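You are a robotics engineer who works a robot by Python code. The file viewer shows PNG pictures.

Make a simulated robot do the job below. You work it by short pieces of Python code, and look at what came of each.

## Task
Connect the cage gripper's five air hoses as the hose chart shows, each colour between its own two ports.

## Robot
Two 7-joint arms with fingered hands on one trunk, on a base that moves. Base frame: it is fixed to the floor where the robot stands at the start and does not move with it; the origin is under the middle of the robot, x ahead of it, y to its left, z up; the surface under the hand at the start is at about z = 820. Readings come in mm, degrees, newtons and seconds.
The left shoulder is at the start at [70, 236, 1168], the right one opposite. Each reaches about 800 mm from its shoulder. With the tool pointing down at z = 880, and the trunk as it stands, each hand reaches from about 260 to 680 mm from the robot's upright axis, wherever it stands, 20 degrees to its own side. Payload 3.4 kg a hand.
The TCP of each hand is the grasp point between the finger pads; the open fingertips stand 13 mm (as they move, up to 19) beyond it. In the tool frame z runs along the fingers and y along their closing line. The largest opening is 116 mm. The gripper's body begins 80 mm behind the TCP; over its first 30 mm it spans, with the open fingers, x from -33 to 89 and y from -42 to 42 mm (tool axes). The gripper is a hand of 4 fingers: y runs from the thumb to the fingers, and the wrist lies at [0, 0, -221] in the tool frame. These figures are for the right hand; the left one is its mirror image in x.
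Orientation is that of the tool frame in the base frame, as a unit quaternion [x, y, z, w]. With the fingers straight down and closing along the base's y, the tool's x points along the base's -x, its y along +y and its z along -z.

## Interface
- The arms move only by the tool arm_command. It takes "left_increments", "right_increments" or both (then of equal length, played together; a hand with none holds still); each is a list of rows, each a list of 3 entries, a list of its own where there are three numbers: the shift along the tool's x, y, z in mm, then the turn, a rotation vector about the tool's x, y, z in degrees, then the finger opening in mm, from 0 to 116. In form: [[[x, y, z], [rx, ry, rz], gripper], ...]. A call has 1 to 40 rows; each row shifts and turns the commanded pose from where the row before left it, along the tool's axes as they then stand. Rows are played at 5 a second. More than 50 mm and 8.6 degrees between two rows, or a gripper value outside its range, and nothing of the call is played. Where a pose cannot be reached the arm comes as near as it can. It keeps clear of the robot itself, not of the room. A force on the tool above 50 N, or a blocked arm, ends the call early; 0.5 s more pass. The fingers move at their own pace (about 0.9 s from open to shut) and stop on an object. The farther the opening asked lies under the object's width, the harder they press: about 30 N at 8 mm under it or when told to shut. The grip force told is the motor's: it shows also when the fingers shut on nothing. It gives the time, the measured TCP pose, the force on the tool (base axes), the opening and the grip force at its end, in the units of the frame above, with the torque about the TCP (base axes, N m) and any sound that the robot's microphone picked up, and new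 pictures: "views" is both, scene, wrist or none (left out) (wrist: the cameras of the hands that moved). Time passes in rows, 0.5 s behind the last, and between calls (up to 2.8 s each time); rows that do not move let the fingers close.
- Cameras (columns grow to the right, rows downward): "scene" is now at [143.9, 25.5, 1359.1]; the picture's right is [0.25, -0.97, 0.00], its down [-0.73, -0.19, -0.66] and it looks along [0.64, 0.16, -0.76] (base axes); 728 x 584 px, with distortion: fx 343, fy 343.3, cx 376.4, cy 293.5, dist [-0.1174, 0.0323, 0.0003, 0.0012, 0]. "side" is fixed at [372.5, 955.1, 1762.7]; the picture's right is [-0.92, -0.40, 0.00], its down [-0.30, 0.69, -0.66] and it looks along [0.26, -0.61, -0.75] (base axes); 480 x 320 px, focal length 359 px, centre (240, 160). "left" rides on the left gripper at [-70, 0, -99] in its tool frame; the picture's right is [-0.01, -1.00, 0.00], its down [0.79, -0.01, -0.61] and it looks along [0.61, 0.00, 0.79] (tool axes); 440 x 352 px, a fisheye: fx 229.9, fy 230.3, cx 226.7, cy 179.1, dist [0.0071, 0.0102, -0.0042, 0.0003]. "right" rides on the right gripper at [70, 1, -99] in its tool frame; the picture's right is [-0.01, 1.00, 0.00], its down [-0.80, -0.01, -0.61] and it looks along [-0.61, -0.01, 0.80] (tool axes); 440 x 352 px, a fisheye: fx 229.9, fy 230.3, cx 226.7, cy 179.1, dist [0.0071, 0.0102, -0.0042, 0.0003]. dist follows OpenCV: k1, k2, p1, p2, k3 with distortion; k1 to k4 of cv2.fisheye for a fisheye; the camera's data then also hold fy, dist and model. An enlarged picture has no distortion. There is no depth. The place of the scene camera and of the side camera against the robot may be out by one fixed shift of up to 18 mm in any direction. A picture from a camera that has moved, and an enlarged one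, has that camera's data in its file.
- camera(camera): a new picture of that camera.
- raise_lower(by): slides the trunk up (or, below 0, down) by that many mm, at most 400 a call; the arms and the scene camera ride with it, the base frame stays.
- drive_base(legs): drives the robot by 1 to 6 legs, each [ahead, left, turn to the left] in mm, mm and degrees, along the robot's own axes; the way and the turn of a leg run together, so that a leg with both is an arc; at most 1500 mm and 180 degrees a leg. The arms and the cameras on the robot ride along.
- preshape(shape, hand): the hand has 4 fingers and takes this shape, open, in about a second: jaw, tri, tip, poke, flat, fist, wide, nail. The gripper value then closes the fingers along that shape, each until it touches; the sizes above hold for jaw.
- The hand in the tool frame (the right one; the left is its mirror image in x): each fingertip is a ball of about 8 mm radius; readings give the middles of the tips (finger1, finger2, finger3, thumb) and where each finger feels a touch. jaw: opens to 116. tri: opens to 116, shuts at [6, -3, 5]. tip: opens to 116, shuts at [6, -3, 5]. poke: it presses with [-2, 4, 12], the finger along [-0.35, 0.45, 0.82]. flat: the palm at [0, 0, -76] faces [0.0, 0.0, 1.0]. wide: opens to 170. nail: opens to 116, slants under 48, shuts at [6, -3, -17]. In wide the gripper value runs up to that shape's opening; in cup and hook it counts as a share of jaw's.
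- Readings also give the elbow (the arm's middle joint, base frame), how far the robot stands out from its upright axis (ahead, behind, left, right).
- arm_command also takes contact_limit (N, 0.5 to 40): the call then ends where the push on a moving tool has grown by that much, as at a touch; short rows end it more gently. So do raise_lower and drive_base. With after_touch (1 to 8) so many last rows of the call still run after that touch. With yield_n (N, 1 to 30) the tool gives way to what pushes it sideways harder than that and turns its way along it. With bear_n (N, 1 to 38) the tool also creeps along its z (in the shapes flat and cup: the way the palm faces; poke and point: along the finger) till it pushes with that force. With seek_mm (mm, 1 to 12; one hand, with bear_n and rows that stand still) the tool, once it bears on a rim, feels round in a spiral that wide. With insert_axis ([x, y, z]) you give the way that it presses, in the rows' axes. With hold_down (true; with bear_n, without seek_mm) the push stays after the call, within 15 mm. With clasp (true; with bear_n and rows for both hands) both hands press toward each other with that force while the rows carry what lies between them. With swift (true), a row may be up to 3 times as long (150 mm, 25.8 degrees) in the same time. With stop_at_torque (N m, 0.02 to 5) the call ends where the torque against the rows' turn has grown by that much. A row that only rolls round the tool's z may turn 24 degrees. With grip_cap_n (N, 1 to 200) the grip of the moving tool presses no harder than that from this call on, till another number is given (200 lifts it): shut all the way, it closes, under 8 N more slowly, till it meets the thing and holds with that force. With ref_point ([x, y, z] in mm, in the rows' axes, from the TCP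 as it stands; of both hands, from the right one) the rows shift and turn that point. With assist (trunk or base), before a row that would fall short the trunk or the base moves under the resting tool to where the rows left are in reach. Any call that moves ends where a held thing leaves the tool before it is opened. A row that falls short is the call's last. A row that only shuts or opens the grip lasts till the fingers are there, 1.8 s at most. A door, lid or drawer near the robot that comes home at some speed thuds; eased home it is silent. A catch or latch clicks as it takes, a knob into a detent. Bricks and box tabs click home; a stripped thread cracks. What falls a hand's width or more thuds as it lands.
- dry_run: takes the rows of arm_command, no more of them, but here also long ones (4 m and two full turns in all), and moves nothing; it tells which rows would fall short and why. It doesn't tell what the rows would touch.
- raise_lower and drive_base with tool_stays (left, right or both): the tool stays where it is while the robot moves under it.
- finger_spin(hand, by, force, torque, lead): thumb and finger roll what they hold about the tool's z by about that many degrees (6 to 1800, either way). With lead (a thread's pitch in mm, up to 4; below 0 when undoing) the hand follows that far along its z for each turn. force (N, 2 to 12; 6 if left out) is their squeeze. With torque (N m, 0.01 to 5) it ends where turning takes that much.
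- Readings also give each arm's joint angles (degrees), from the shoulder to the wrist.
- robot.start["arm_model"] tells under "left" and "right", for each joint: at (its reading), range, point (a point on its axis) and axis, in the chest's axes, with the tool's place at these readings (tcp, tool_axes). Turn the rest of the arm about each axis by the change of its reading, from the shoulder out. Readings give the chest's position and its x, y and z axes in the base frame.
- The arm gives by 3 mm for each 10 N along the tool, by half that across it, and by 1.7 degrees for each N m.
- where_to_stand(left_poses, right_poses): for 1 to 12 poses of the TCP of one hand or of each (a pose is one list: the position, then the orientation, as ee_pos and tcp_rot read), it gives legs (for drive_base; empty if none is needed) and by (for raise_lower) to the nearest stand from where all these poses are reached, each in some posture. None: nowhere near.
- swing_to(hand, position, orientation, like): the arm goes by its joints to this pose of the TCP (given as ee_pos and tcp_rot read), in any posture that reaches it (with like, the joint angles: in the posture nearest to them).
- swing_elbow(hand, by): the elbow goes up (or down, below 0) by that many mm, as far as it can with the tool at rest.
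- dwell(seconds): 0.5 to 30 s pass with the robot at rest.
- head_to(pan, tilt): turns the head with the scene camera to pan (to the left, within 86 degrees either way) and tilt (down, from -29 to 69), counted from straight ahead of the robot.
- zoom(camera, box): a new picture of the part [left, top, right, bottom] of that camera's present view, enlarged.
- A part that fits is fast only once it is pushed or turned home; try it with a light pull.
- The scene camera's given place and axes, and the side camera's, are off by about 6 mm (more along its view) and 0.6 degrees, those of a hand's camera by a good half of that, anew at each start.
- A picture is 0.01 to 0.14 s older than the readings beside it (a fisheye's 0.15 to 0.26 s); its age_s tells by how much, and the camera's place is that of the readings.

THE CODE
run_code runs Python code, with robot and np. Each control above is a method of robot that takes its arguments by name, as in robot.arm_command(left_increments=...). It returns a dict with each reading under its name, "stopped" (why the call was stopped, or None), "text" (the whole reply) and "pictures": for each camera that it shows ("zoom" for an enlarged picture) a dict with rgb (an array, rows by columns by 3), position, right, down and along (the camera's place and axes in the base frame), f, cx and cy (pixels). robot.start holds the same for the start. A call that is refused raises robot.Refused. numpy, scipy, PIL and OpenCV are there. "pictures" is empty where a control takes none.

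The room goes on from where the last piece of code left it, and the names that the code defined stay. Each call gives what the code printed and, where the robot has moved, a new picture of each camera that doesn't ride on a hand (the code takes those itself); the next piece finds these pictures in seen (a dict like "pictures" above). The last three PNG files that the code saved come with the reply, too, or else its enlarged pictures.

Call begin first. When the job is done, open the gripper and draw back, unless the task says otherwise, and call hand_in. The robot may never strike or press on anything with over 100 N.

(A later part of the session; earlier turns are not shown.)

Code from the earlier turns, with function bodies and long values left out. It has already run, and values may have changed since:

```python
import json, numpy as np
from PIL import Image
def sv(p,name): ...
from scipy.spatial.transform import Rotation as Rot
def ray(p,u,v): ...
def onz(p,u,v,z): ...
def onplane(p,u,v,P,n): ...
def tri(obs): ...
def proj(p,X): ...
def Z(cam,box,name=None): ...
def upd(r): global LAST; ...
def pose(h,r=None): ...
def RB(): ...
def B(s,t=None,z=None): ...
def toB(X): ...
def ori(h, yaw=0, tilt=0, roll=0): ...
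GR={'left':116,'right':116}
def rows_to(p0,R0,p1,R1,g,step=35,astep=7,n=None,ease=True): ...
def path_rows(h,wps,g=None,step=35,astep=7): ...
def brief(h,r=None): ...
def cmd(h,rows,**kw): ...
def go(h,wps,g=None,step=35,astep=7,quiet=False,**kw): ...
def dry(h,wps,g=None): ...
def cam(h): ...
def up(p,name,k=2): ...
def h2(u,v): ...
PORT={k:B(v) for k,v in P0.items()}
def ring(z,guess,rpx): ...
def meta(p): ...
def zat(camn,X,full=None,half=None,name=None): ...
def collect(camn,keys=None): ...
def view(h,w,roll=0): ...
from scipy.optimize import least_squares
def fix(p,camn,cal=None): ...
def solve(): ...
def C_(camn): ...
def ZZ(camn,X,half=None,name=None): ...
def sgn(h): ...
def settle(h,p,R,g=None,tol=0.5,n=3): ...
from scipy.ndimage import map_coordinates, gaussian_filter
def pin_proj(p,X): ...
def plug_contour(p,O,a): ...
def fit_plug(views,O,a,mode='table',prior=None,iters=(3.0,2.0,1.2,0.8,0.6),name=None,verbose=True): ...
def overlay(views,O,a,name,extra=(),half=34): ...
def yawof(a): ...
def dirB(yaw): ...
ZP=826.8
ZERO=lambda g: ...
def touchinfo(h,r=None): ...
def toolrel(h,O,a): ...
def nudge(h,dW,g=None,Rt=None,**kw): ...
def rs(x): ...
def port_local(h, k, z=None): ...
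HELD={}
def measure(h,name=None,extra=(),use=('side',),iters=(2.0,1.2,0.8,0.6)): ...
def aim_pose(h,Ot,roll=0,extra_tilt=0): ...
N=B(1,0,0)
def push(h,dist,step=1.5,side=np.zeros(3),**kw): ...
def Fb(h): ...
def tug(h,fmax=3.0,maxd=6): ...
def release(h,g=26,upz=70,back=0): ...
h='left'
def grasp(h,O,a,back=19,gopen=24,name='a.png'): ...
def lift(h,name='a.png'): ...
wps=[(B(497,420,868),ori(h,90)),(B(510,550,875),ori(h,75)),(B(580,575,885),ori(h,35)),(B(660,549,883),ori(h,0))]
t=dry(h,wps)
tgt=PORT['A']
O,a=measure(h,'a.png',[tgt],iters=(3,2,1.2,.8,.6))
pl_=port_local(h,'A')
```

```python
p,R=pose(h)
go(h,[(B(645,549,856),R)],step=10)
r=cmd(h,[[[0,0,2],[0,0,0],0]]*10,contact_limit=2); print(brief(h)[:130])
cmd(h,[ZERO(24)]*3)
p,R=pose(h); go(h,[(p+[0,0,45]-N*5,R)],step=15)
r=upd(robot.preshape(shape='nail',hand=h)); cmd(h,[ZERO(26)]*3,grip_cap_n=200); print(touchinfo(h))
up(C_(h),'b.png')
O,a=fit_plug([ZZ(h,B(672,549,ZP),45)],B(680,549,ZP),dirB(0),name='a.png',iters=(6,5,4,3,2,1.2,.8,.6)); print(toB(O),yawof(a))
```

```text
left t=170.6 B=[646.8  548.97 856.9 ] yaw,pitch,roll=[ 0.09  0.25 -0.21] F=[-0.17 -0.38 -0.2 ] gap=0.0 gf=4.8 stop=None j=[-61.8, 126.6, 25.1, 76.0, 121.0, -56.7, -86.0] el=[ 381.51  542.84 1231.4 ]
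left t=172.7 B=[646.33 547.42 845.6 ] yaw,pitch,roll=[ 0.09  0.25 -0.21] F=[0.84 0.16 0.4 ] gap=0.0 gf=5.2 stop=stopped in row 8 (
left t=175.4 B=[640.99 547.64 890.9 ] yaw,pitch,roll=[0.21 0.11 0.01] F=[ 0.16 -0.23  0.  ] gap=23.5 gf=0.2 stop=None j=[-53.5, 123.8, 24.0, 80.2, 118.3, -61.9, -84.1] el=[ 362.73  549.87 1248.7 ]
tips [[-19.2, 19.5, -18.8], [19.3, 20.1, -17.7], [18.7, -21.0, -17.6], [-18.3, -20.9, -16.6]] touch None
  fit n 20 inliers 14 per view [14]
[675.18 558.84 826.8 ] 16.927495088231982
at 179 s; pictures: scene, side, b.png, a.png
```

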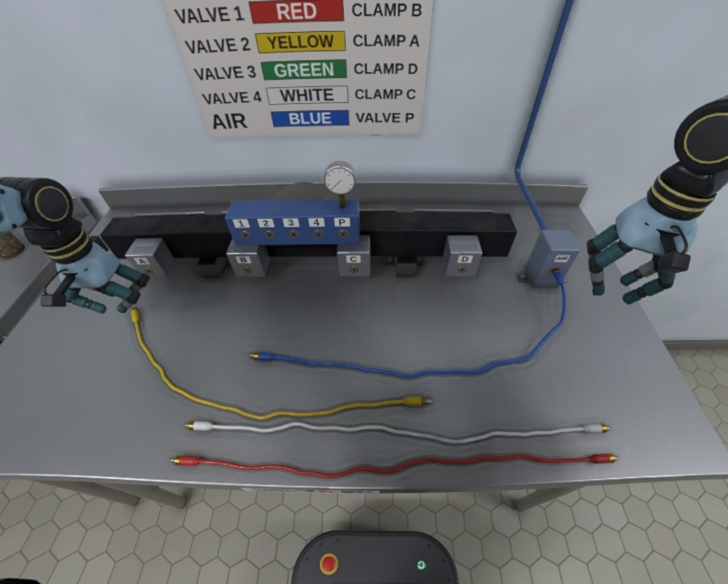

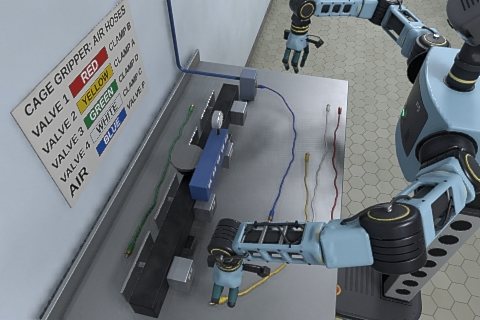

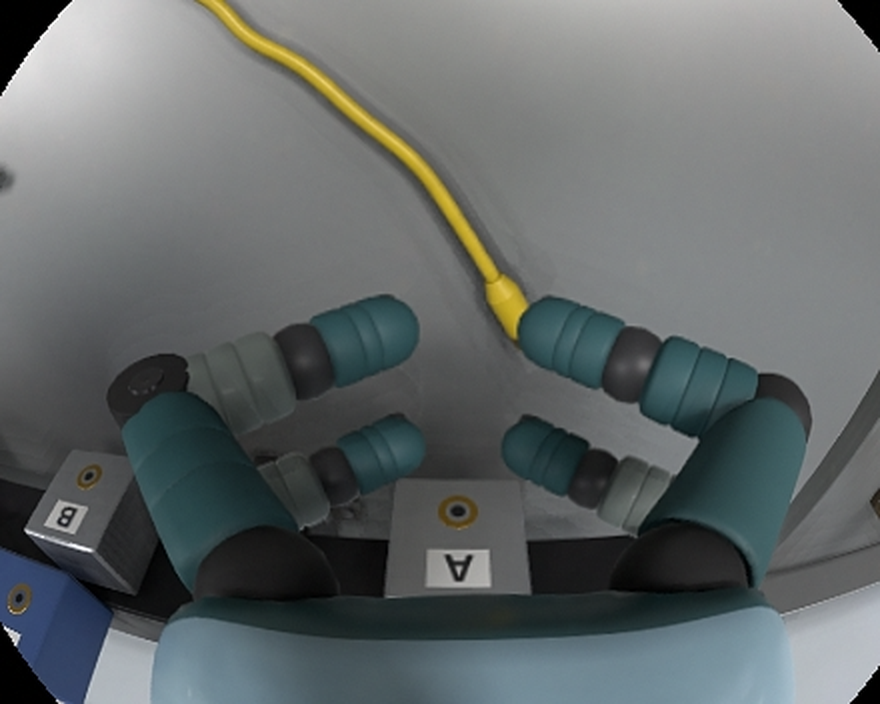

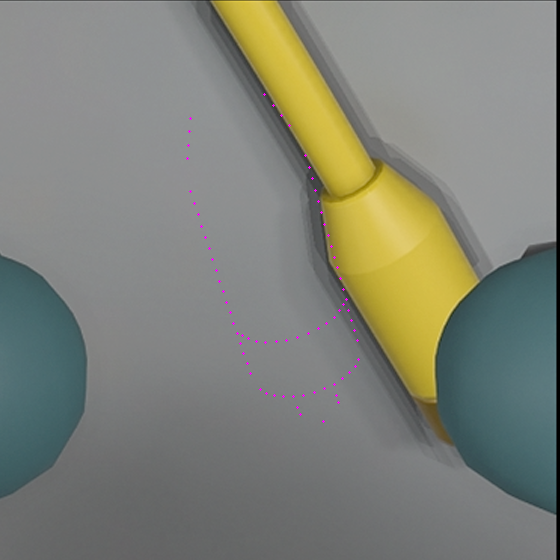

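```python
pl=C_(h)
rear=onz(pl,*h2(497,281),ZP); fw=onz(pl,*h2(526,332),ZP); a=(fw-rear)/np.linalg.norm(fw-rear); O=rear+36*a; print(toB(O),yawof(a))
def hover(h,O,a,z=850,name='a.png',g=None,iters=(4,3,2,1.2,.8,.6),back=38):
    tcp=O-a*back; tcp[2]=z
    t=dry(h,[(tcp,ori(h,yawof(a)))]); assert 'every row' in t,t
    go(h,[(tcp,ori(h,yawof(a)))],g=g,step=25); upd(robot.dwell(seconds=0.5))
    O,a=fit_plug([ZZ(h,O-12*a,48)],O,a,name=name,iters=iters); print('  plug',toB(O),yawof(a)); return O,a
O,a=hover(h,O,a)
def ngrasp(h,O,a,back=19,gopen=26):
    Rg=ori(h,yawof(a),0); tcp=O-a*(back+19); tcp[2]=818
    t=dry(h,[(tcp-[0,0,8],Rg)]); assert 'every row' in t,t
    go(h,[(tcp+[0,0,16],Rg)],g=gopen,quiet=True); settle(h,tcp,Rg,tol=1.2,n=1)
    for i in range(3):
        O,a=fit_plug([ZZ(h,O-12*a,45)],O,a,iters=(2,1.2,.8,.6)); o,al=toolrel(h,O,a); print('  rel',o,al)
        ex=o[0]-sgn(h)*(back+19); ey=o[1]-al[1]*back
        if abs(ex)<2 and abs(ey)<1.5: break
        p,R=pose(h); nudge(h,R@np.array([ex,ey,0])*0.55)
    r=cmd(h,[ZERO(gopen)]*8,bear_n=3); print(' ',brief(h)[:125]); print('  ',touchinfo(h))
    r=cmd(h,[ZERO(0)]*7,bear_n=3,grip_cap_n=6); print('  ',r[h+'_grasp_force'],touchinfo(h))
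    r=cmd(h,[ZERO(0)]*5); print(' ',brief(h)[:125]); print('  ',touchinfo(h))
    o,al=toolrel(h,O,a); HELD[h]=(np.array([o[0],0,o[2]]),np.array([sgn(h),0,0.]))
    return O,a
O,a=ngrasp(h,O,a); print(HELD[h]); up(C_(h),'b.png')
```

```text
[682.83 582.27 826.8 ] 30.233482994060502
left t=180.2 B=[649.96 564.15 849.6 ] yaw,pitch,roll=[30.35 -0.15  0.07] F=[-1.12 -0.62 -0.4 ] gap=25.8 gf=0.0 stop=None j=[-62.6, 127.5, 23.7, 72.6, 123.9, -56.2, -59.3] el=[ 383.89  543.14 1226.4 ]
  fit n 72 inliers 69 per view [69]
  plug [682.78 580.96 826.8 ] 30.938418936897957
  fit n 70 inliers 61 per view [61]
  rel [35.06 -0.25 -8.43] [1. 0. 0.]
  fit n 70 inliers 60 per view [60]
  rel [37.16  0.68 -9.1 ] [ 1. -0.  0.]
  left t=185.3 B=[648.96 562.5  811.8 ] yaw,pitch,roll=[30.82 -0.04  0.11] F=[-0.13  0.07  0.79] gap=26.2 gf=0.1 stop=None j=[-
   tips [[-18.4, 21.3, -18.1], [18.9, 21.2, -19.0], [18.7, -21.0, -17.6], [-19.4, -21.1, -17.5]] touch [[-19.7, 18.7, -7.8], None, None, [-21.1, -19.3, -7.5]]
   6.0 tips [[-19.0, 9.2, -17.6], [18.7, 11.4, -18.3], [19.5, -13.4, -17.8], [-19.2, -8.2, -17.1]] touch [None, [17.3, 5.9, -16.6], [18.9, -7.4, -16.9], [-20.7, -4.7, -8.8]]
  left t=188.2 B=[648.92 562.3  812.  ] yaw,pitch,roll=[30.82 -0.15  0.07] F=[0.03 0.24 2.49] gap=3.4 gf=5.7 stop=None j=[-65.5
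   tips [[-19.0, 9.2, -17.6], [18.7, 11.4, -18.3], [19.5, -13.4, -17.8], [-19.2, -8.2, -17.1]] touch [None, [18.4, 6.3, -16.5], [19.2, -8.1, -17.0], [-21.8, -5.7, -7.7]]
(array([ 36.64,   0.  , -14.71]), array([1., 0., 0.]))
at 188 s; pictures: scene, side, a.png, b.png
```

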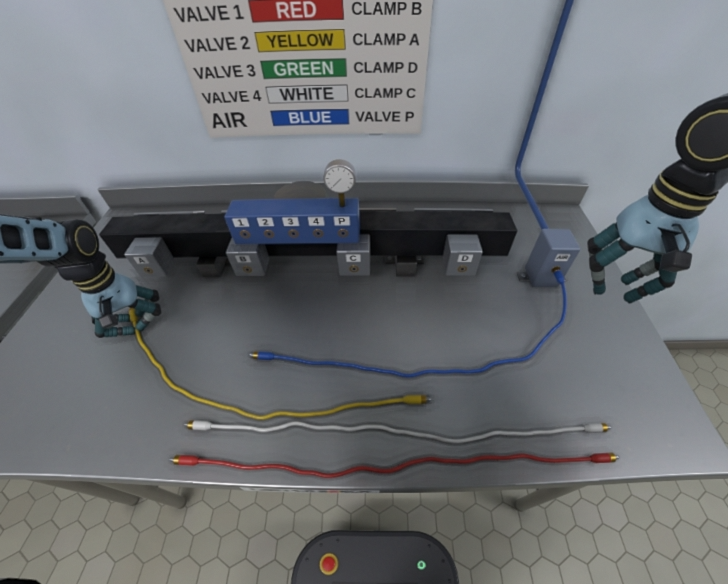

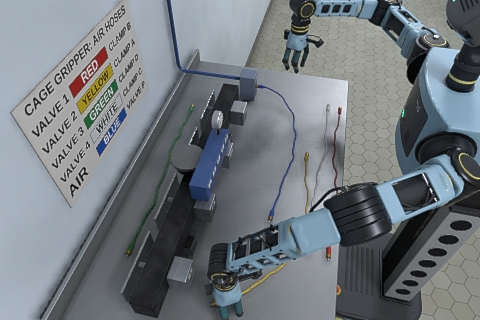

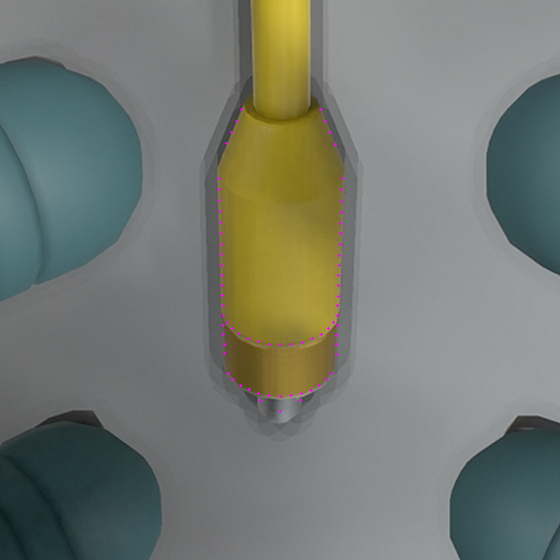

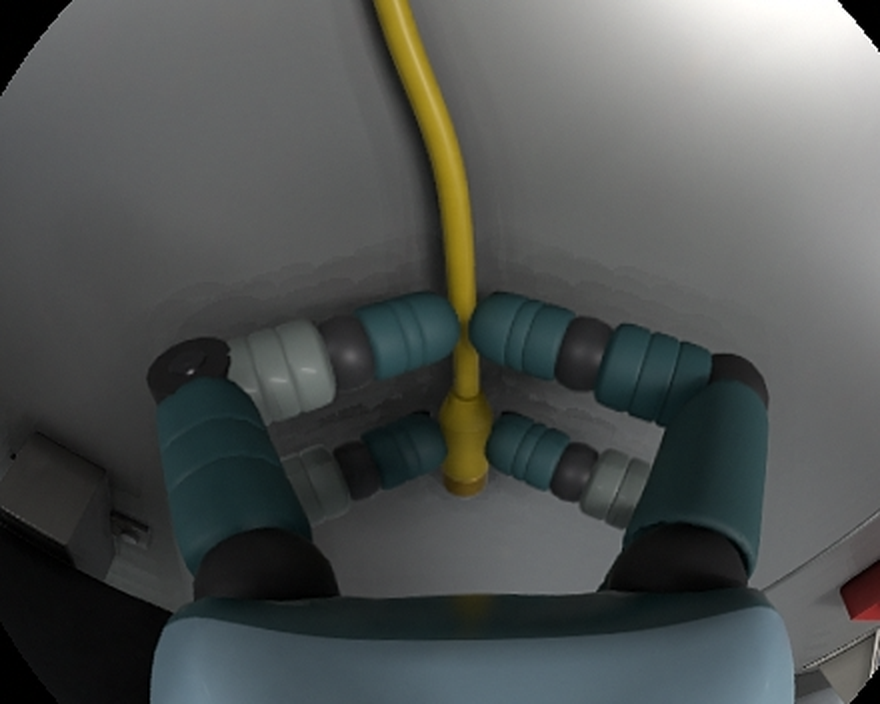

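```python
lift(h,'b.png')
for i in range(3):
    r=upd(robot.dwell(seconds=3)); print(r[h+'_grasp_force'],touchinfo(h)); measure(h,use=())
p1,R1=aim_pose(h,tgt-N*42)
t=dry(h,[(p1,R1)]); print(t)
go(h,[(p1,R1)],step=10,astep=4); upd(robot.dwell(seconds=0.6)); print(touchinfo(h))
O,a=measure(h,use=());  overlay([ZZ(h,O-8*a,40),ZZ('side',O,40),ZZ('scene',O,60)],O,a,'a.png',[tgt])
```

```text
lifted 6.6 tips [[-19.0, 9.2, -17.6], [18.7, 11.4, -18.3], [19.5, -13.4, -17.8], [-19.2, -8.2, -17.1]] touch [None, [19.3, 6.4, -16.9], [19.4, -7.7, -17.1], None]
  fit n 48 inliers 48 per view [48]
  held (array([ 35.38,  -1.69, -15.31]), array([ 1.  , -0.01,  0.09])) O [677.87 581.63 851.11] a [ 0.85  0.52 -0.09]
6.0 tips [[-19.0, 9.2, -17.6], [18.7, 11.4, -18.3], [19.5, -13.4, -17.8], [-19.2, -8.2, -17.1]] touch [None, [19.3, 5.8, -17.0], [18.8, -7.8, -16.4], None]
  fit n 49 inliers 49 per view [49]
  held (array([ 35.49,  -1.6 , -15.04]), array([ 1.  , -0.01,  0.09])) O [678.13 581.69 850.83] a [ 0.85  0.52 -0.09]
5.8 tips [[-19.0, 9.2, -17.6], [18.7, 11.4, -18.3], [19.5, -13.4, -17.8], [-19.2, -8.2, -17.1]] touch [None, [19.2, 6.0, -17.2], [18.3, -7.7, -17.1], None]
  fit n 51 inliers 49 per view [49]
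  held (array([ 36.2 ,  -1.61, -14.57]), array([ 1.  , -0.01,  0.08])) O [678.73 582.06 850.36] a [ 0.85  0.52 -0.08]
6.1 tips [[-19.0, 9.2, -17.6], [18.7, 11.4, -18.3], [19.5, -13.4, -17.8], [-19.2, -8.2, -17.1]] touch [None, [19.3, 6.2, -16.9], [19.7, -8.1, -16.7], None]
  fit n 51 inliers 51 per view [51]
  held (array([ 36.15,  -1.61, -14.6 ]), array([ 1.  , -0.01,  0.08])) O [678.69 582.04 850.4 ] a [ 0.85  0.52 -0.08]
every row is in reach
left fingertips at the last pose, as now bent (base frame): [[543.0, 642.0, 873.0], [581.0, 645.0, 877.0], [577.0, 670.0, 877.0], [540.0, 659.0, 873.0]]
left t=203.9 B=[665.73 548.1  858.  ] yaw,pitch,roll=[-0.47 -4.47 -0.14] F=[0.93 0.65 0.4 ] gap=3.4 gf=5.6 stop=None j=[-58.2, 130.1, 18.7, 76.1, 126.9, -50.2, -88.8] el=[ 386.56  532.82 1240.5 ]
tips [[-19.0, 9.2, -17.6], [18.7, 11.4, -18.3], [19.5, -13.4, -17.8], [-19.2, -8.2, -17.1]] touch [None, [19.2, 6.0, -17.6], [19.3, -8.1, -17.2], None]
  fit n 47 inliers 45 per view [45]
  held (array([ 33.4 ,  -1.52, -14.83]), array([ 0.99, -0.01,  0.1 ])) O [697.65 549.43 875.55] a [ 1.   -0.   -0.03]
at 204 s; pictures: scene, side, b.png, a.png
```

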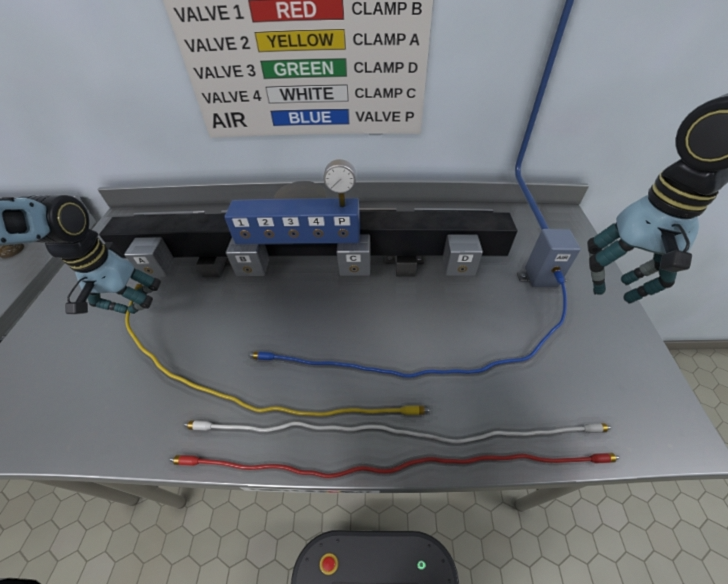

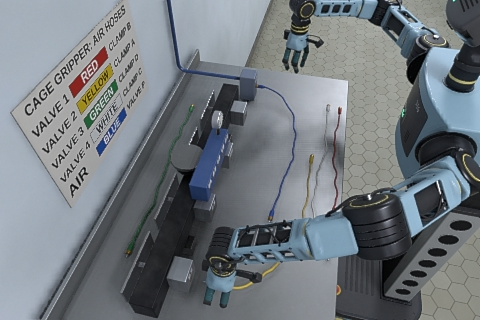

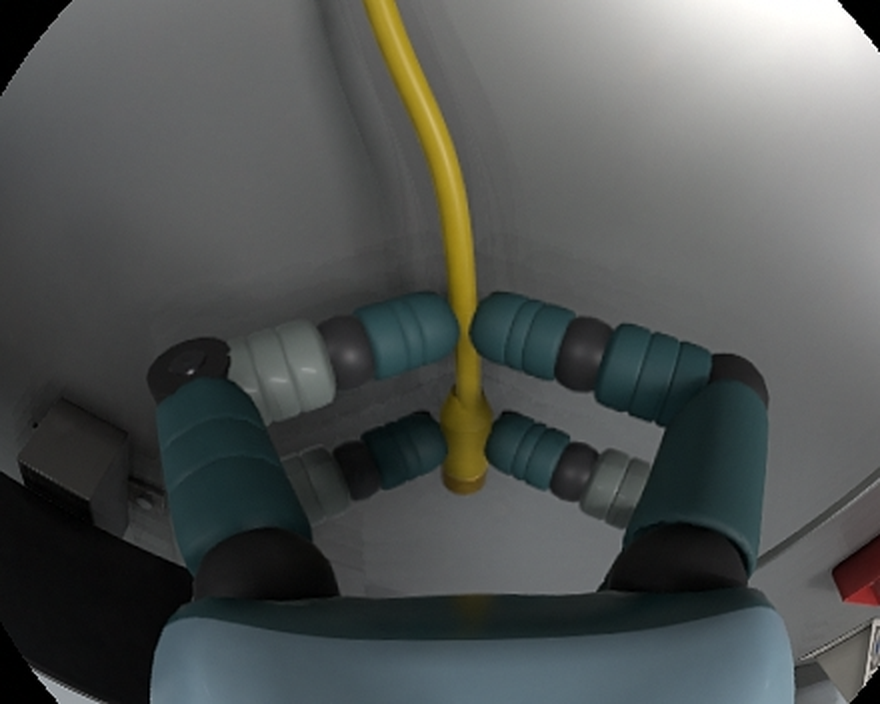

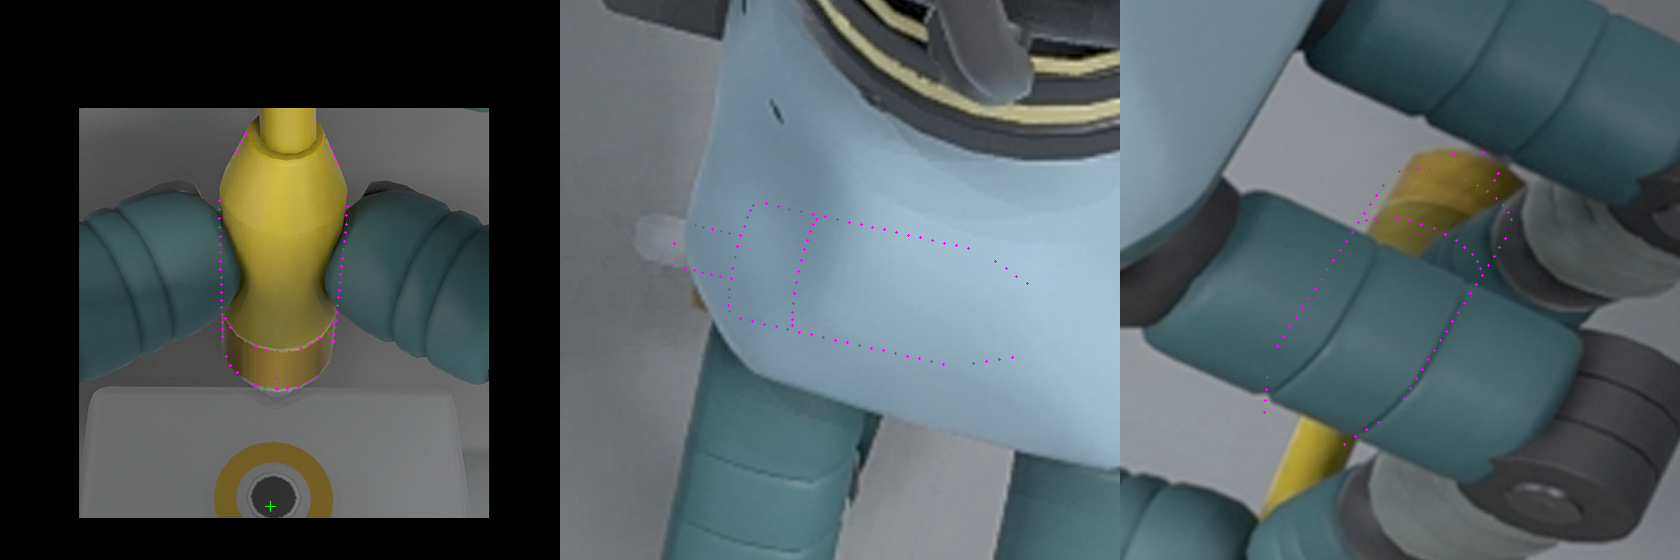

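```python
def plug_contour(p,O,a):
    c=p['position']-O; cax=c@a; cp=c-cax*a; D=np.linalg.norm(cp); e1=cp/D; e2=np.cross(a,e1)
    P=[];T=[]
    def rad(x): return 2.5 if x>0 else (RP if x>-28 else RP-(-28-x)*3/8)
    xs=list(np.arange(-34.5,-28.5,1.5))+list(np.arange(-26.5,-0.9,1.5))
    hid=(RP*(-cax)/D if cax<0 else 0)
    xs+=[x for x in np.arange(1.5,6.6,1.0) if x>hid+0.5]
    for x in xs:
        r=rad(x); k=3/8 if x<-28 else 0
        cs=np.clip((r+k*(cax-x))/D,-.95,.95)
        for s in(1,-1):
            u=e1*cs+s*e2*np.sqrt(1-cs*cs); P.append(O+a*x+u*r); T.append(a+k*u)
    for x in(0,-8):
        for th in np.radians(np.arange(-66,67,11)):
            u=e1*np.cos(th)+e2*np.sin(th); P.append(O+a*x+RP*u); T.append(np.cross(a,u))
    if hid<4:
        vv=c/np.linalg.norm(c); f1=a-(a@vv)*vv; f1/=np.linalg.norm(f1); f2=np.cross(vv,f1)
        for th in np.radians(np.arange(-60,61,12)):
            u=f1*np.cos(th)+f2*np.sin(th); P.append(O+a*6.5+2.5*u); T.append(np.cross(vv,u))
    return np.array(P),np.array(T)
RP=6.85
def tie(z,k,verbose=True):
    # shift a hand view so that the port ring (outer edge) falls where the map has it
    im=gaussian_filter(z['rgb'].astype(float),(0.8,0.8,0)); sc=(im[...,0]-im[...,2])/(im[...,0]+im[...,2]+10)
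    T_=B(0,1,0); Z_=np.array([0,0,1.]); c=np.zeros(2)
    for it in range(3):
        pts=[]
        for th in np.radians(np.arange(0,360,6)):
            u=np.array([np.cos(th),np.sin(th)]); rr=np.arange(5.5,13,0.05)
            q=pin_proj(z,PORT[k]+(c[0]+rr*u[0])[:,None]*T_+(c[1]+rr*u[1])[:,None]*Z_)
            if q.min()<1 or q.max()>z['rgb'].shape[0]-2: continue
            s_=map_coordinates(sc,[q[:,1],q[:,0]],order=1); g=-np.gradient(s_); j=g.argmax()
            if 12<j<len(rr)-12 and s_[j-12]>0.2 and s_[j+11]<0.06: pts.append(c+rr[j]*u)
        if len(pts)<12: 
            if verbose: print('  ring not found')
            return z
        pts=np.array(pts)
        s=least_squares(lambda x:np.linalg.norm(pts-x,axis=1)-9.05,c,loss='cauchy',f_scale=0.15); c=s.x
    if verbose: print('  ring offset',c,'inl',int((abs(s.fun)<0.3).sum()),'of',len(pts))
    q=dict(z); q['position']=z['position']-c[0]*T_-c[1]*Z_; return q
def measure2(h,k,name='a.png',use=('side',),iters=(2.0,1.2,0.8,0.6),init=None,show=()):
    p,R=pose(h); O=p+R@HELD[h][0]; a=R@HELD[h][1]
    if init is not None: O=O+B(init)
    mid=(O-18*a+PORT[k])/2
    v0=ZZ(h,mid,50 if np.linalg.norm(O-PORT[k])>25 else 40); vh=tie(v0,k); sh=vh['position']-v0['position']; O=O+sh
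    vs=[vh]+[ZZ(c,O,40 if c!='scene' else 60) for c in use]
    O,a=fit_plug(vs,O,a,mode='free',iters=iters); HELD[h]=toolrel(h,O-sh,a)
    print('  held',HELD[h],'a',toB(a),'tip-port',toB(O+9*a-PORT[k]))
    if name: overlay(vs+[ZZ(c,O,40 if c!='scene' else 60) for c in show],O,a,name,[PORT[k]],half=36)
    return O,a
O,a=measure2(h,'A',init=(4.5,0,-3),show=('scene',))
```

```text
ring offset [ 0.53 -1.22] inl 46 of 50
  fit n 70 inliers 59 per view [43, 16]
  held (array([ 38.65,  -1.55, -11.02]), array([1.  , 0.01, 0.07])) a [ 1.   -0.01  0.01] tip-port [-30.08  -0.44  -1.24]
at 204 s; pictures: a.png
```

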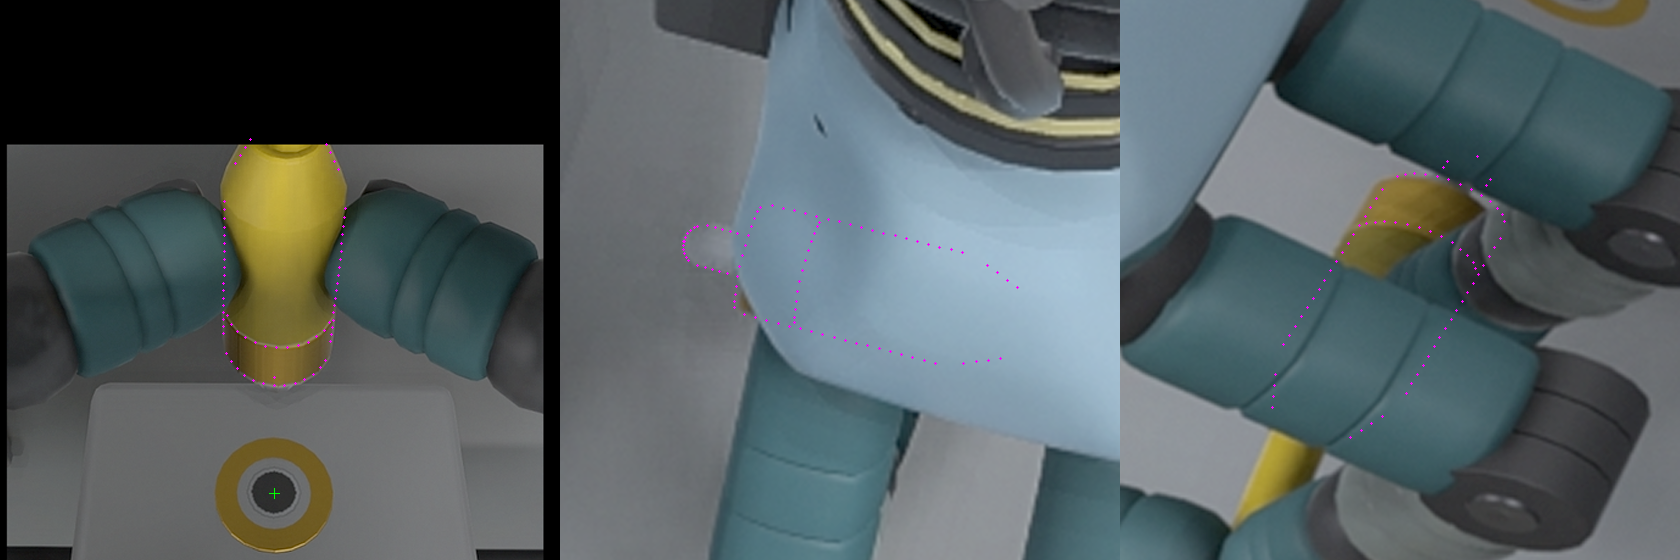

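```python
def approach(h,k,O,a,stand=14,gain=1.0):
    # move so that the measured plug comes onto the port's axis
    p,R=pose(h); ax=np.cross(a,N); Rr=Rot.from_rotvec(ax*gain).as_matrix()
    R1=Rr@R; p1=PORT[k]-N*stand-Rr@(O-p)
    go(h,[(p1,R1)],step=7,astep=3,quiet=True); upd(robot.dwell(seconds=0.5)); print(brief(h)[:130])
approach(h,'A',O,a,gain=0)
O,a=measure2(h,'A',show=('scene',)); print(touchinfo(h))
z=ZZ(h,O-8*a,37); Image.fromarray((255*(z['rgb']/255.)**0.6).astype(np.uint8)).resize((880,880),Image.LANCZOS).save('b.png')
```

```text
left t=206.2 B=[692.31 547.43 857.8 ] yaw,pitch,roll=[-0.47 -4.59 -0.15] F=[ 0.13 -0.1  -0.41] gap=3.4 gf=6.4 stop=None j=[-64.5, 
  ring offset [ 0.25 -0.79] inl 40 of 43
  fit n 67 inliers 52 per view [38, 14]
  held (array([ 36.83,  -1.95, -13.77]), array([ 1.  , -0.  ,  0.02])) a [ 1.   -0.01  0.06] tip-port [-5.34 -0.39  1.09]
tips [[-19.0, 9.2, -17.6], [18.7, 11.4, -18.3], [19.5, -13.4, -17.8], [-19.2, -8.2, -17.1]] touch [None, [18.6, 6.2, -16.7], [19.2, -7.8, -16.7], None]
at 206 s; pictures: scene, side, a.png, b.png
```

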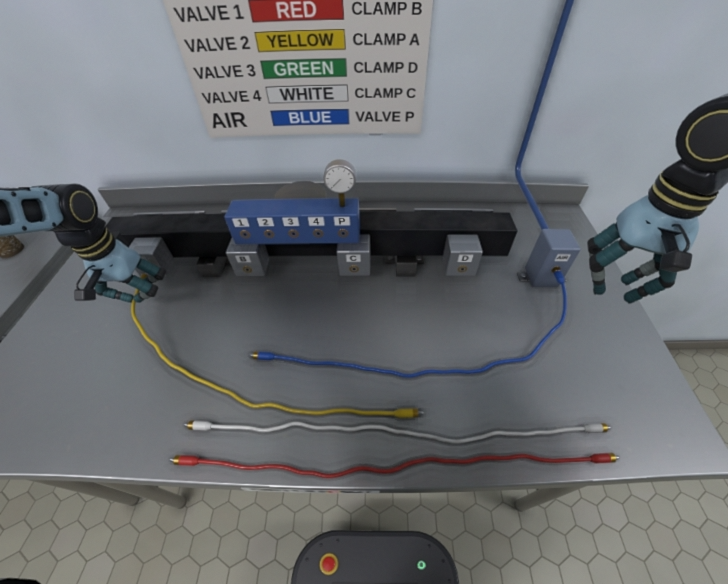

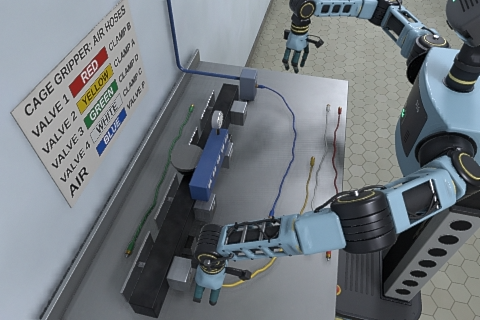

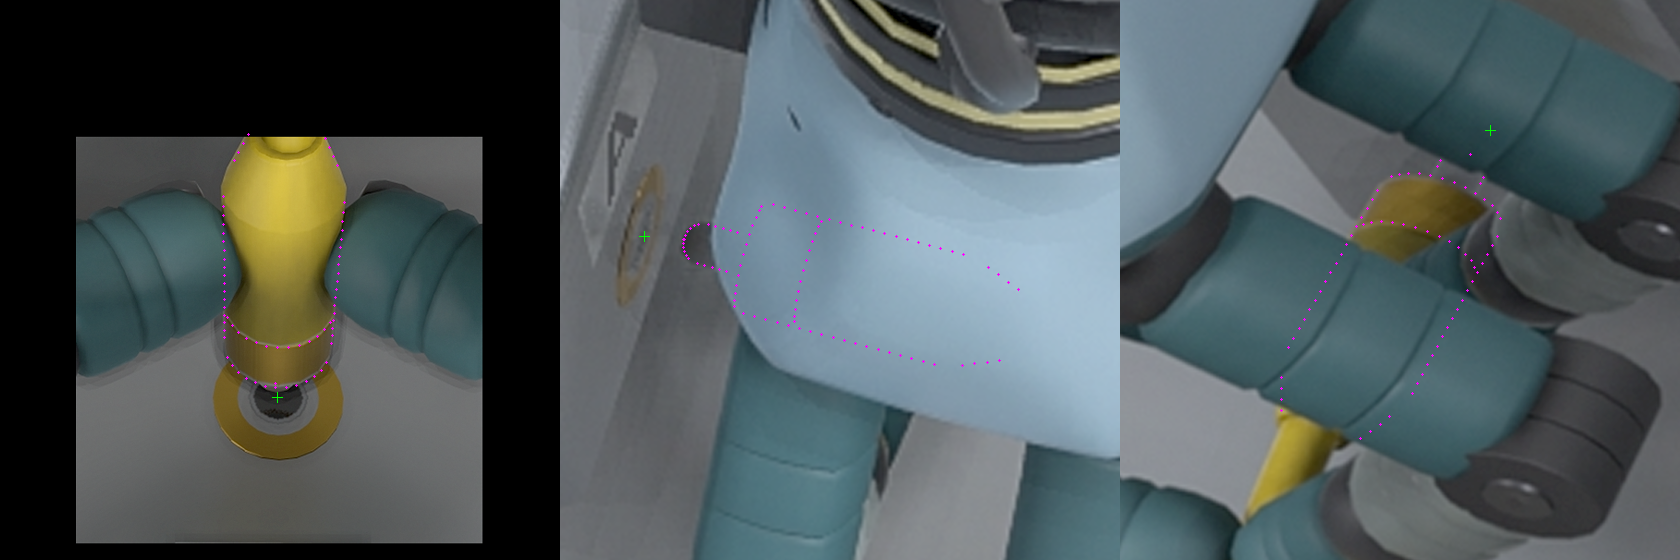

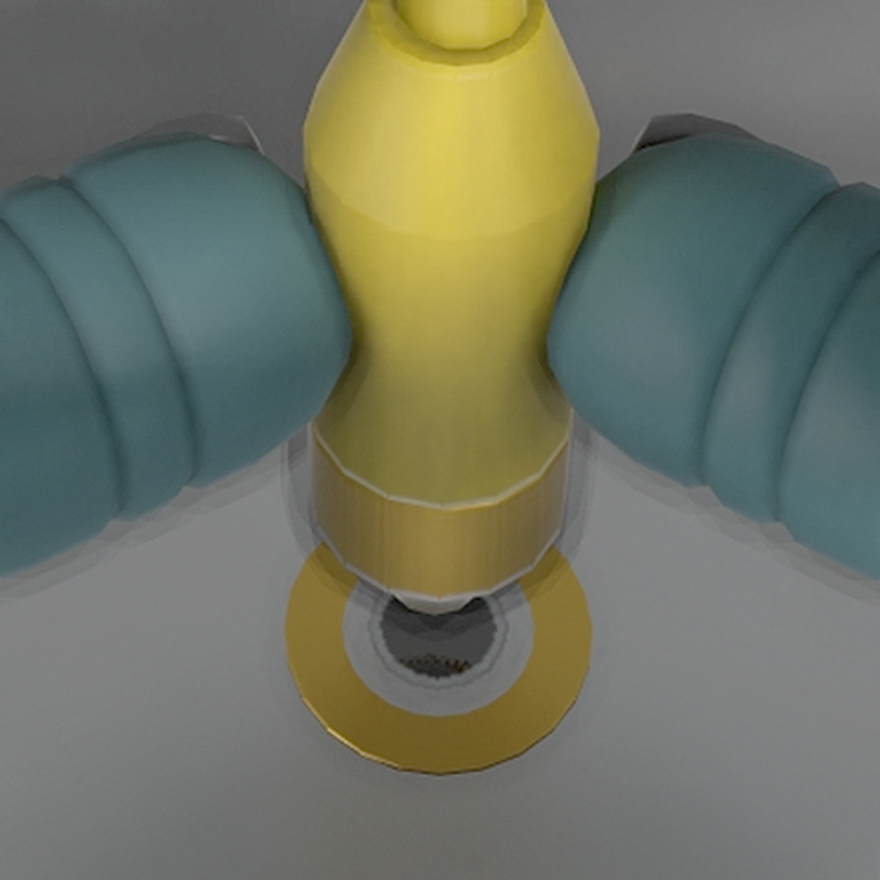

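```python
r=push(h,10,step=1.25,side=B(0,0.4,-0.7),contact_limit=3)
upd(robot.dwell(seconds=0.5)); print(brief(h)[:130],touchinfo(h))
O,a=measure2(h,'A',show=('scene',))
```

```text
O now [735.81 549.98 875.06] F [-1.68 -0.32  0.1 ] stop stopped in row 8 (left hand): the force on the tool changed by as much
left t=209.2 B=[700.19 548.39 858.5 ] yaw,pitch,roll=[-0.47 -4.59 -0.15] F=[-1.28 -0.5  -0.31] gap=3.3 gf=6.2 stop=None j=[-65.1,  tips [[-19.0, 9.2, -17.6], [19.1, 10.1, -18.1], [19.5, -13.4, -17.8], [-19.2, -8.2, -17.1]] touch [None, [19.3, 6.1, -16.7], [17.6, -7.3, -17.0], None]
  ring offset [-0.13 -1.32] inl 37 of 41
  fit n 57 inliers 49 per view [42, 7]
  held (array([ 34.35,  -1.04, -13.24]), array([1.  , 0.01, 0.05])) a [ 1.   -0.02  0.03] tip-port [ 0.11 -0.07  1.37]
at 209 s; pictures: scene, side, a.png
```

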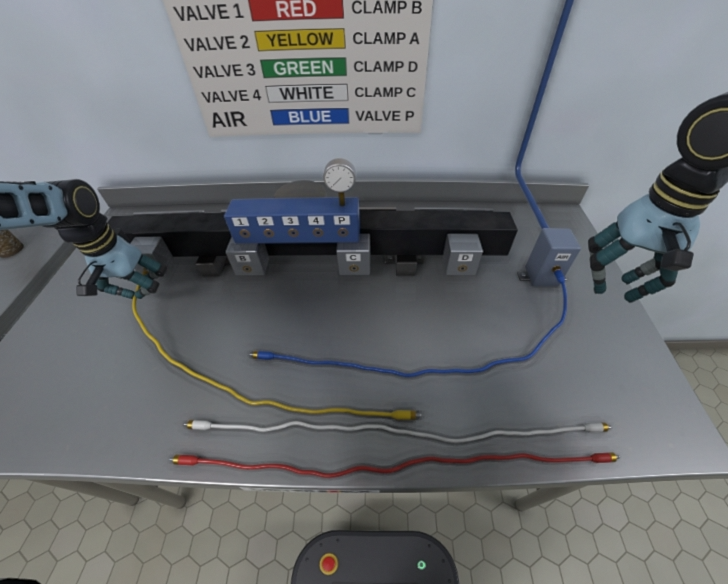

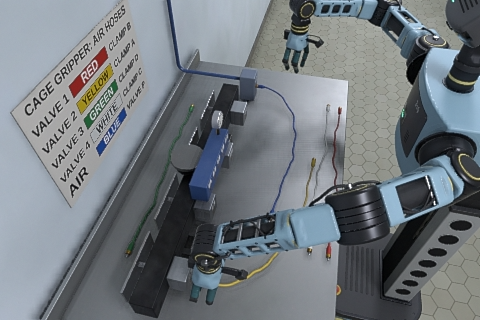

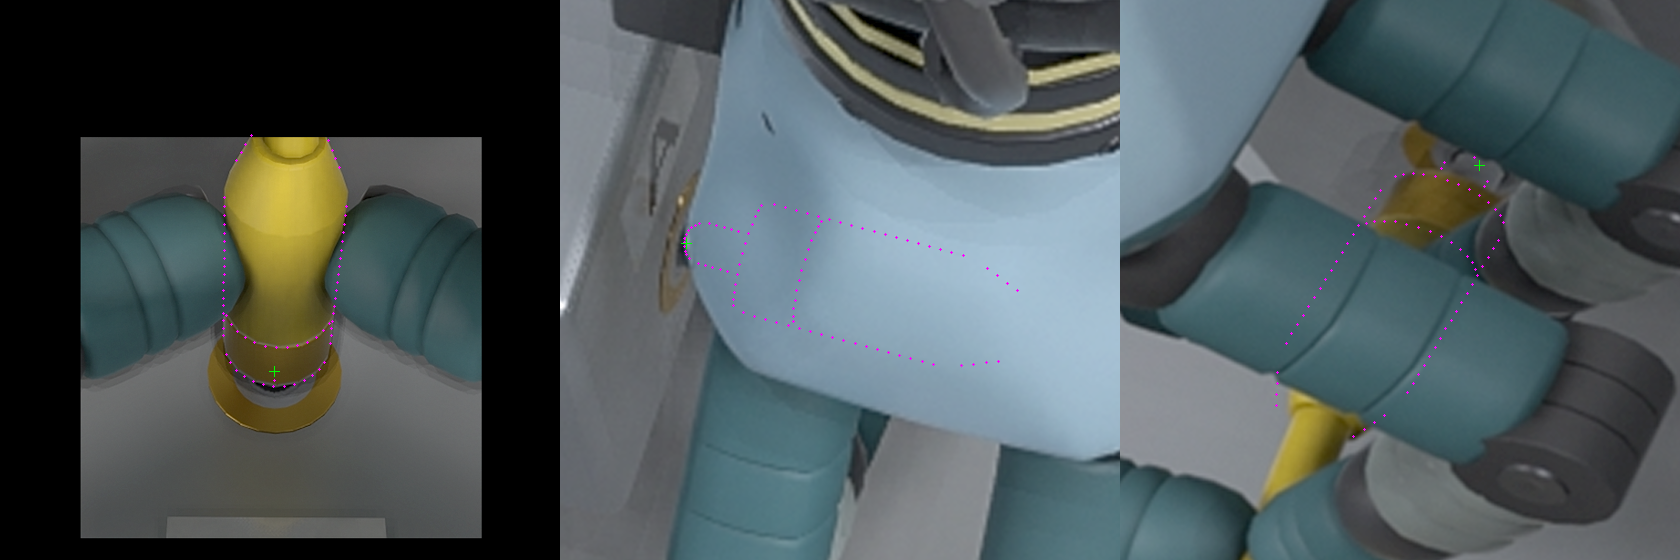

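```python
HELD[h]=(np.array([36.5,-1.5,-13.8]),np.array([1,0,.05]))
r=cmd(h,[ZERO(0)]*2,grip_cap_n=16)
r=push(h,11,step=1.0,contact_limit=13)
upd(robot.dwell(seconds=0.5)); print(brief(h)[:130],touchinfo(h))
O,a=measure2(h,'A',use=(),show=('side','scene'))
```

```text
!! heard: snap
  O now [742.2  550.18 875.8 ] F [-10.86  -1.76  -0.4 ] stop 
left t=212.8 B=[706.99 548.93 859.1 ] yaw,pitch,roll=[-0.47 -4.69 -0.27] F=[-11.66  -1.1    0.89] gap=3.1 gf=15.7 stop=None j=[-65 tips [[-19.3, 8.9, -17.8], [18.7, 10.3, -18.0], [19.3, -12.1, -18.6], [-19.2, -8.2, -17.1]] touch [None, [18.4, 5.2, -16.4], [17.9, -6.8, -17.6], None]
  ring offset [-0.5  -1.16] inl 18 of 30
  fit n 45 inliers 31 per view [31]
  held (array([ 36.4 ,  -1.75, -13.26]), array([ 1.  , -0.03, -0.03])) a [0.99 0.03 0.11] tip-port [8.86 2.02 2.72]
at 213 s; pictures: scene, side, a.png
```

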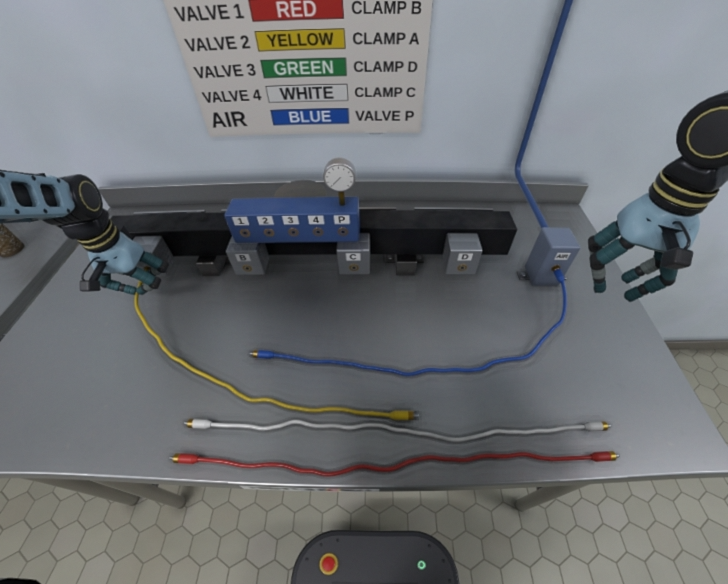

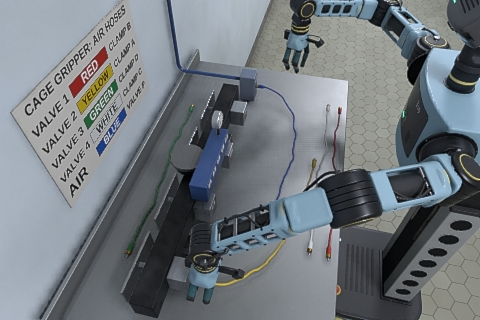

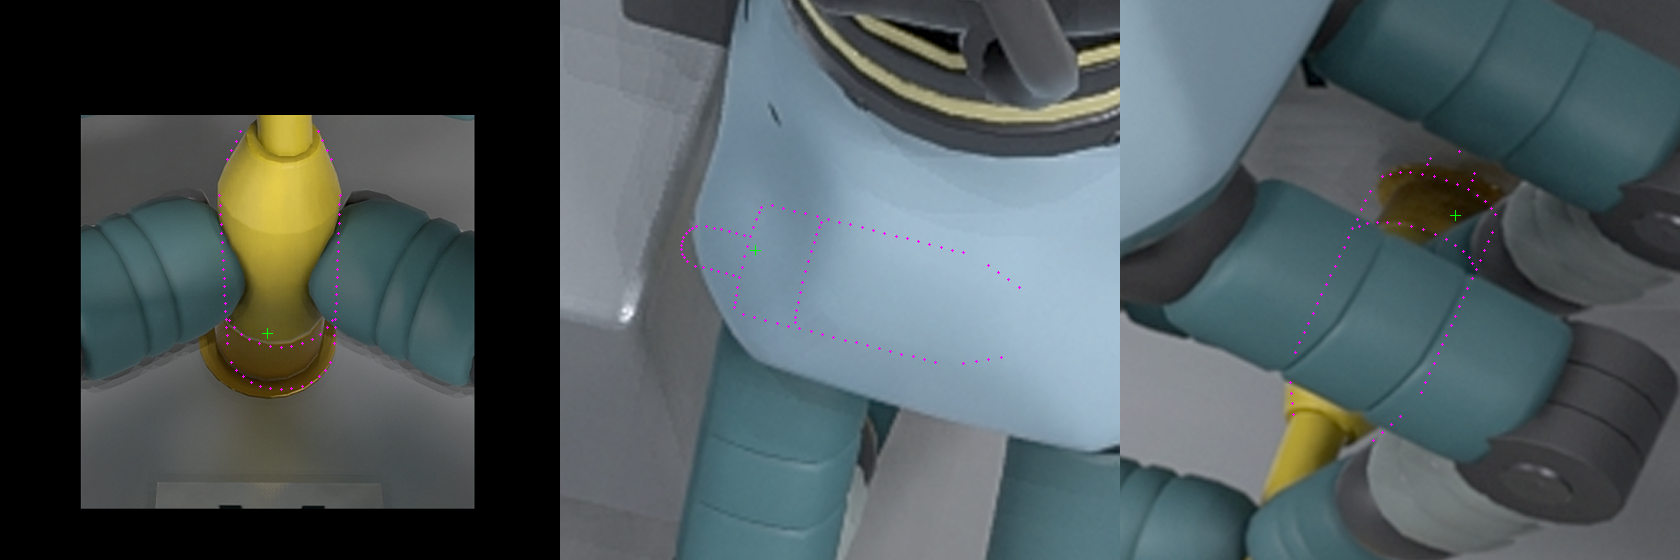

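```python
print(tug(h,fmax=2.0,maxd=8))
release(h,upz=80)
go(h,[(B(600,520,1000),ori(h,20))])
r=upd(robot.preshape(shape='jaw',hand='left')); cmd('left',[ZERO(34)]*2,grip_cap_n=200)
sv(Z('side',[150,245,230,300]),'c.png')
h='right'
cmd(h,[ZERO(30)],grip_cap_n=200)
go(h,[(B(500,-240,950),ori(h,-70))])
O,a=hover(h,B(445,-267,ZP),dirB(-90),z=885,iters=(5,4,3,2,1.2,.8,.6)); up(C_(h),'b.png')
```

```text
tug [(1.0, -11.1, 707.0), (2.0, -7.3, 706.6), (3.0, -4.7, 708.5), (3.5, -2.7, 708.5), (4.0, -0.4, 708.2), (4.5, 2.2, 708.1)]
True
left t=222.7 B=[695.51 548.9  936.6 ] yaw,pitch,roll=[-0.36 -4.59 -0.15] F=[ 0.49 -0.09  0.4 ] gap=27.3 gf=0.1 stop=None j=[-52.6, 134.2, 20.1, 68.8, 132.2, -61.5, -92.3] el=[ 391.67  520.77 1261.2 ]
left t=224.7 B=[ 598.2   519.98 1001.4 ] yaw,pitch,roll=[19.91  0.03 -0.11] F=[-0.57 -0.92  0.7 ] gap=27.3 gf=0.1 stop=None j=[-20.7, 131.0, 2.9, 96.5, 128.4, -67.3, -62.2] el=[ 309.99  538.46 1323.1 ]
right t=230.8 B=[ 499.24 -238.59  950.6 ] yaw,pitch,roll=[-69.89   0.     0.  ] F=[-0.39  0.07  0.2 ] gap=30.6 gf=0.1 stop=None j=[84.4, 87.7, -82.7, 128.4, 90.9, -91.3, 20.3] el=[ 247.77 -409.34 1163.7 ]
right t=232.3 B=[ 447.15 -226.47  883.2 ] yaw,pitch,roll=[-90.07  -0.07  -0.09] F=[0.   0.61 0.7 ] gap=30.6 gf=0.1 stop=None j=[75.4, 95.1, -89.3, 139.1, 80.2, -80.0, 44.4] el=[ 211.52 -417.03 1165.  ]
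  fit n 74 inliers 74 per view [74]
  plug [ 447.15 -265.06  826.8 ] -90.8362304879935
at 233 s; pictures: scene, side, c.png, a.png, b.png
```

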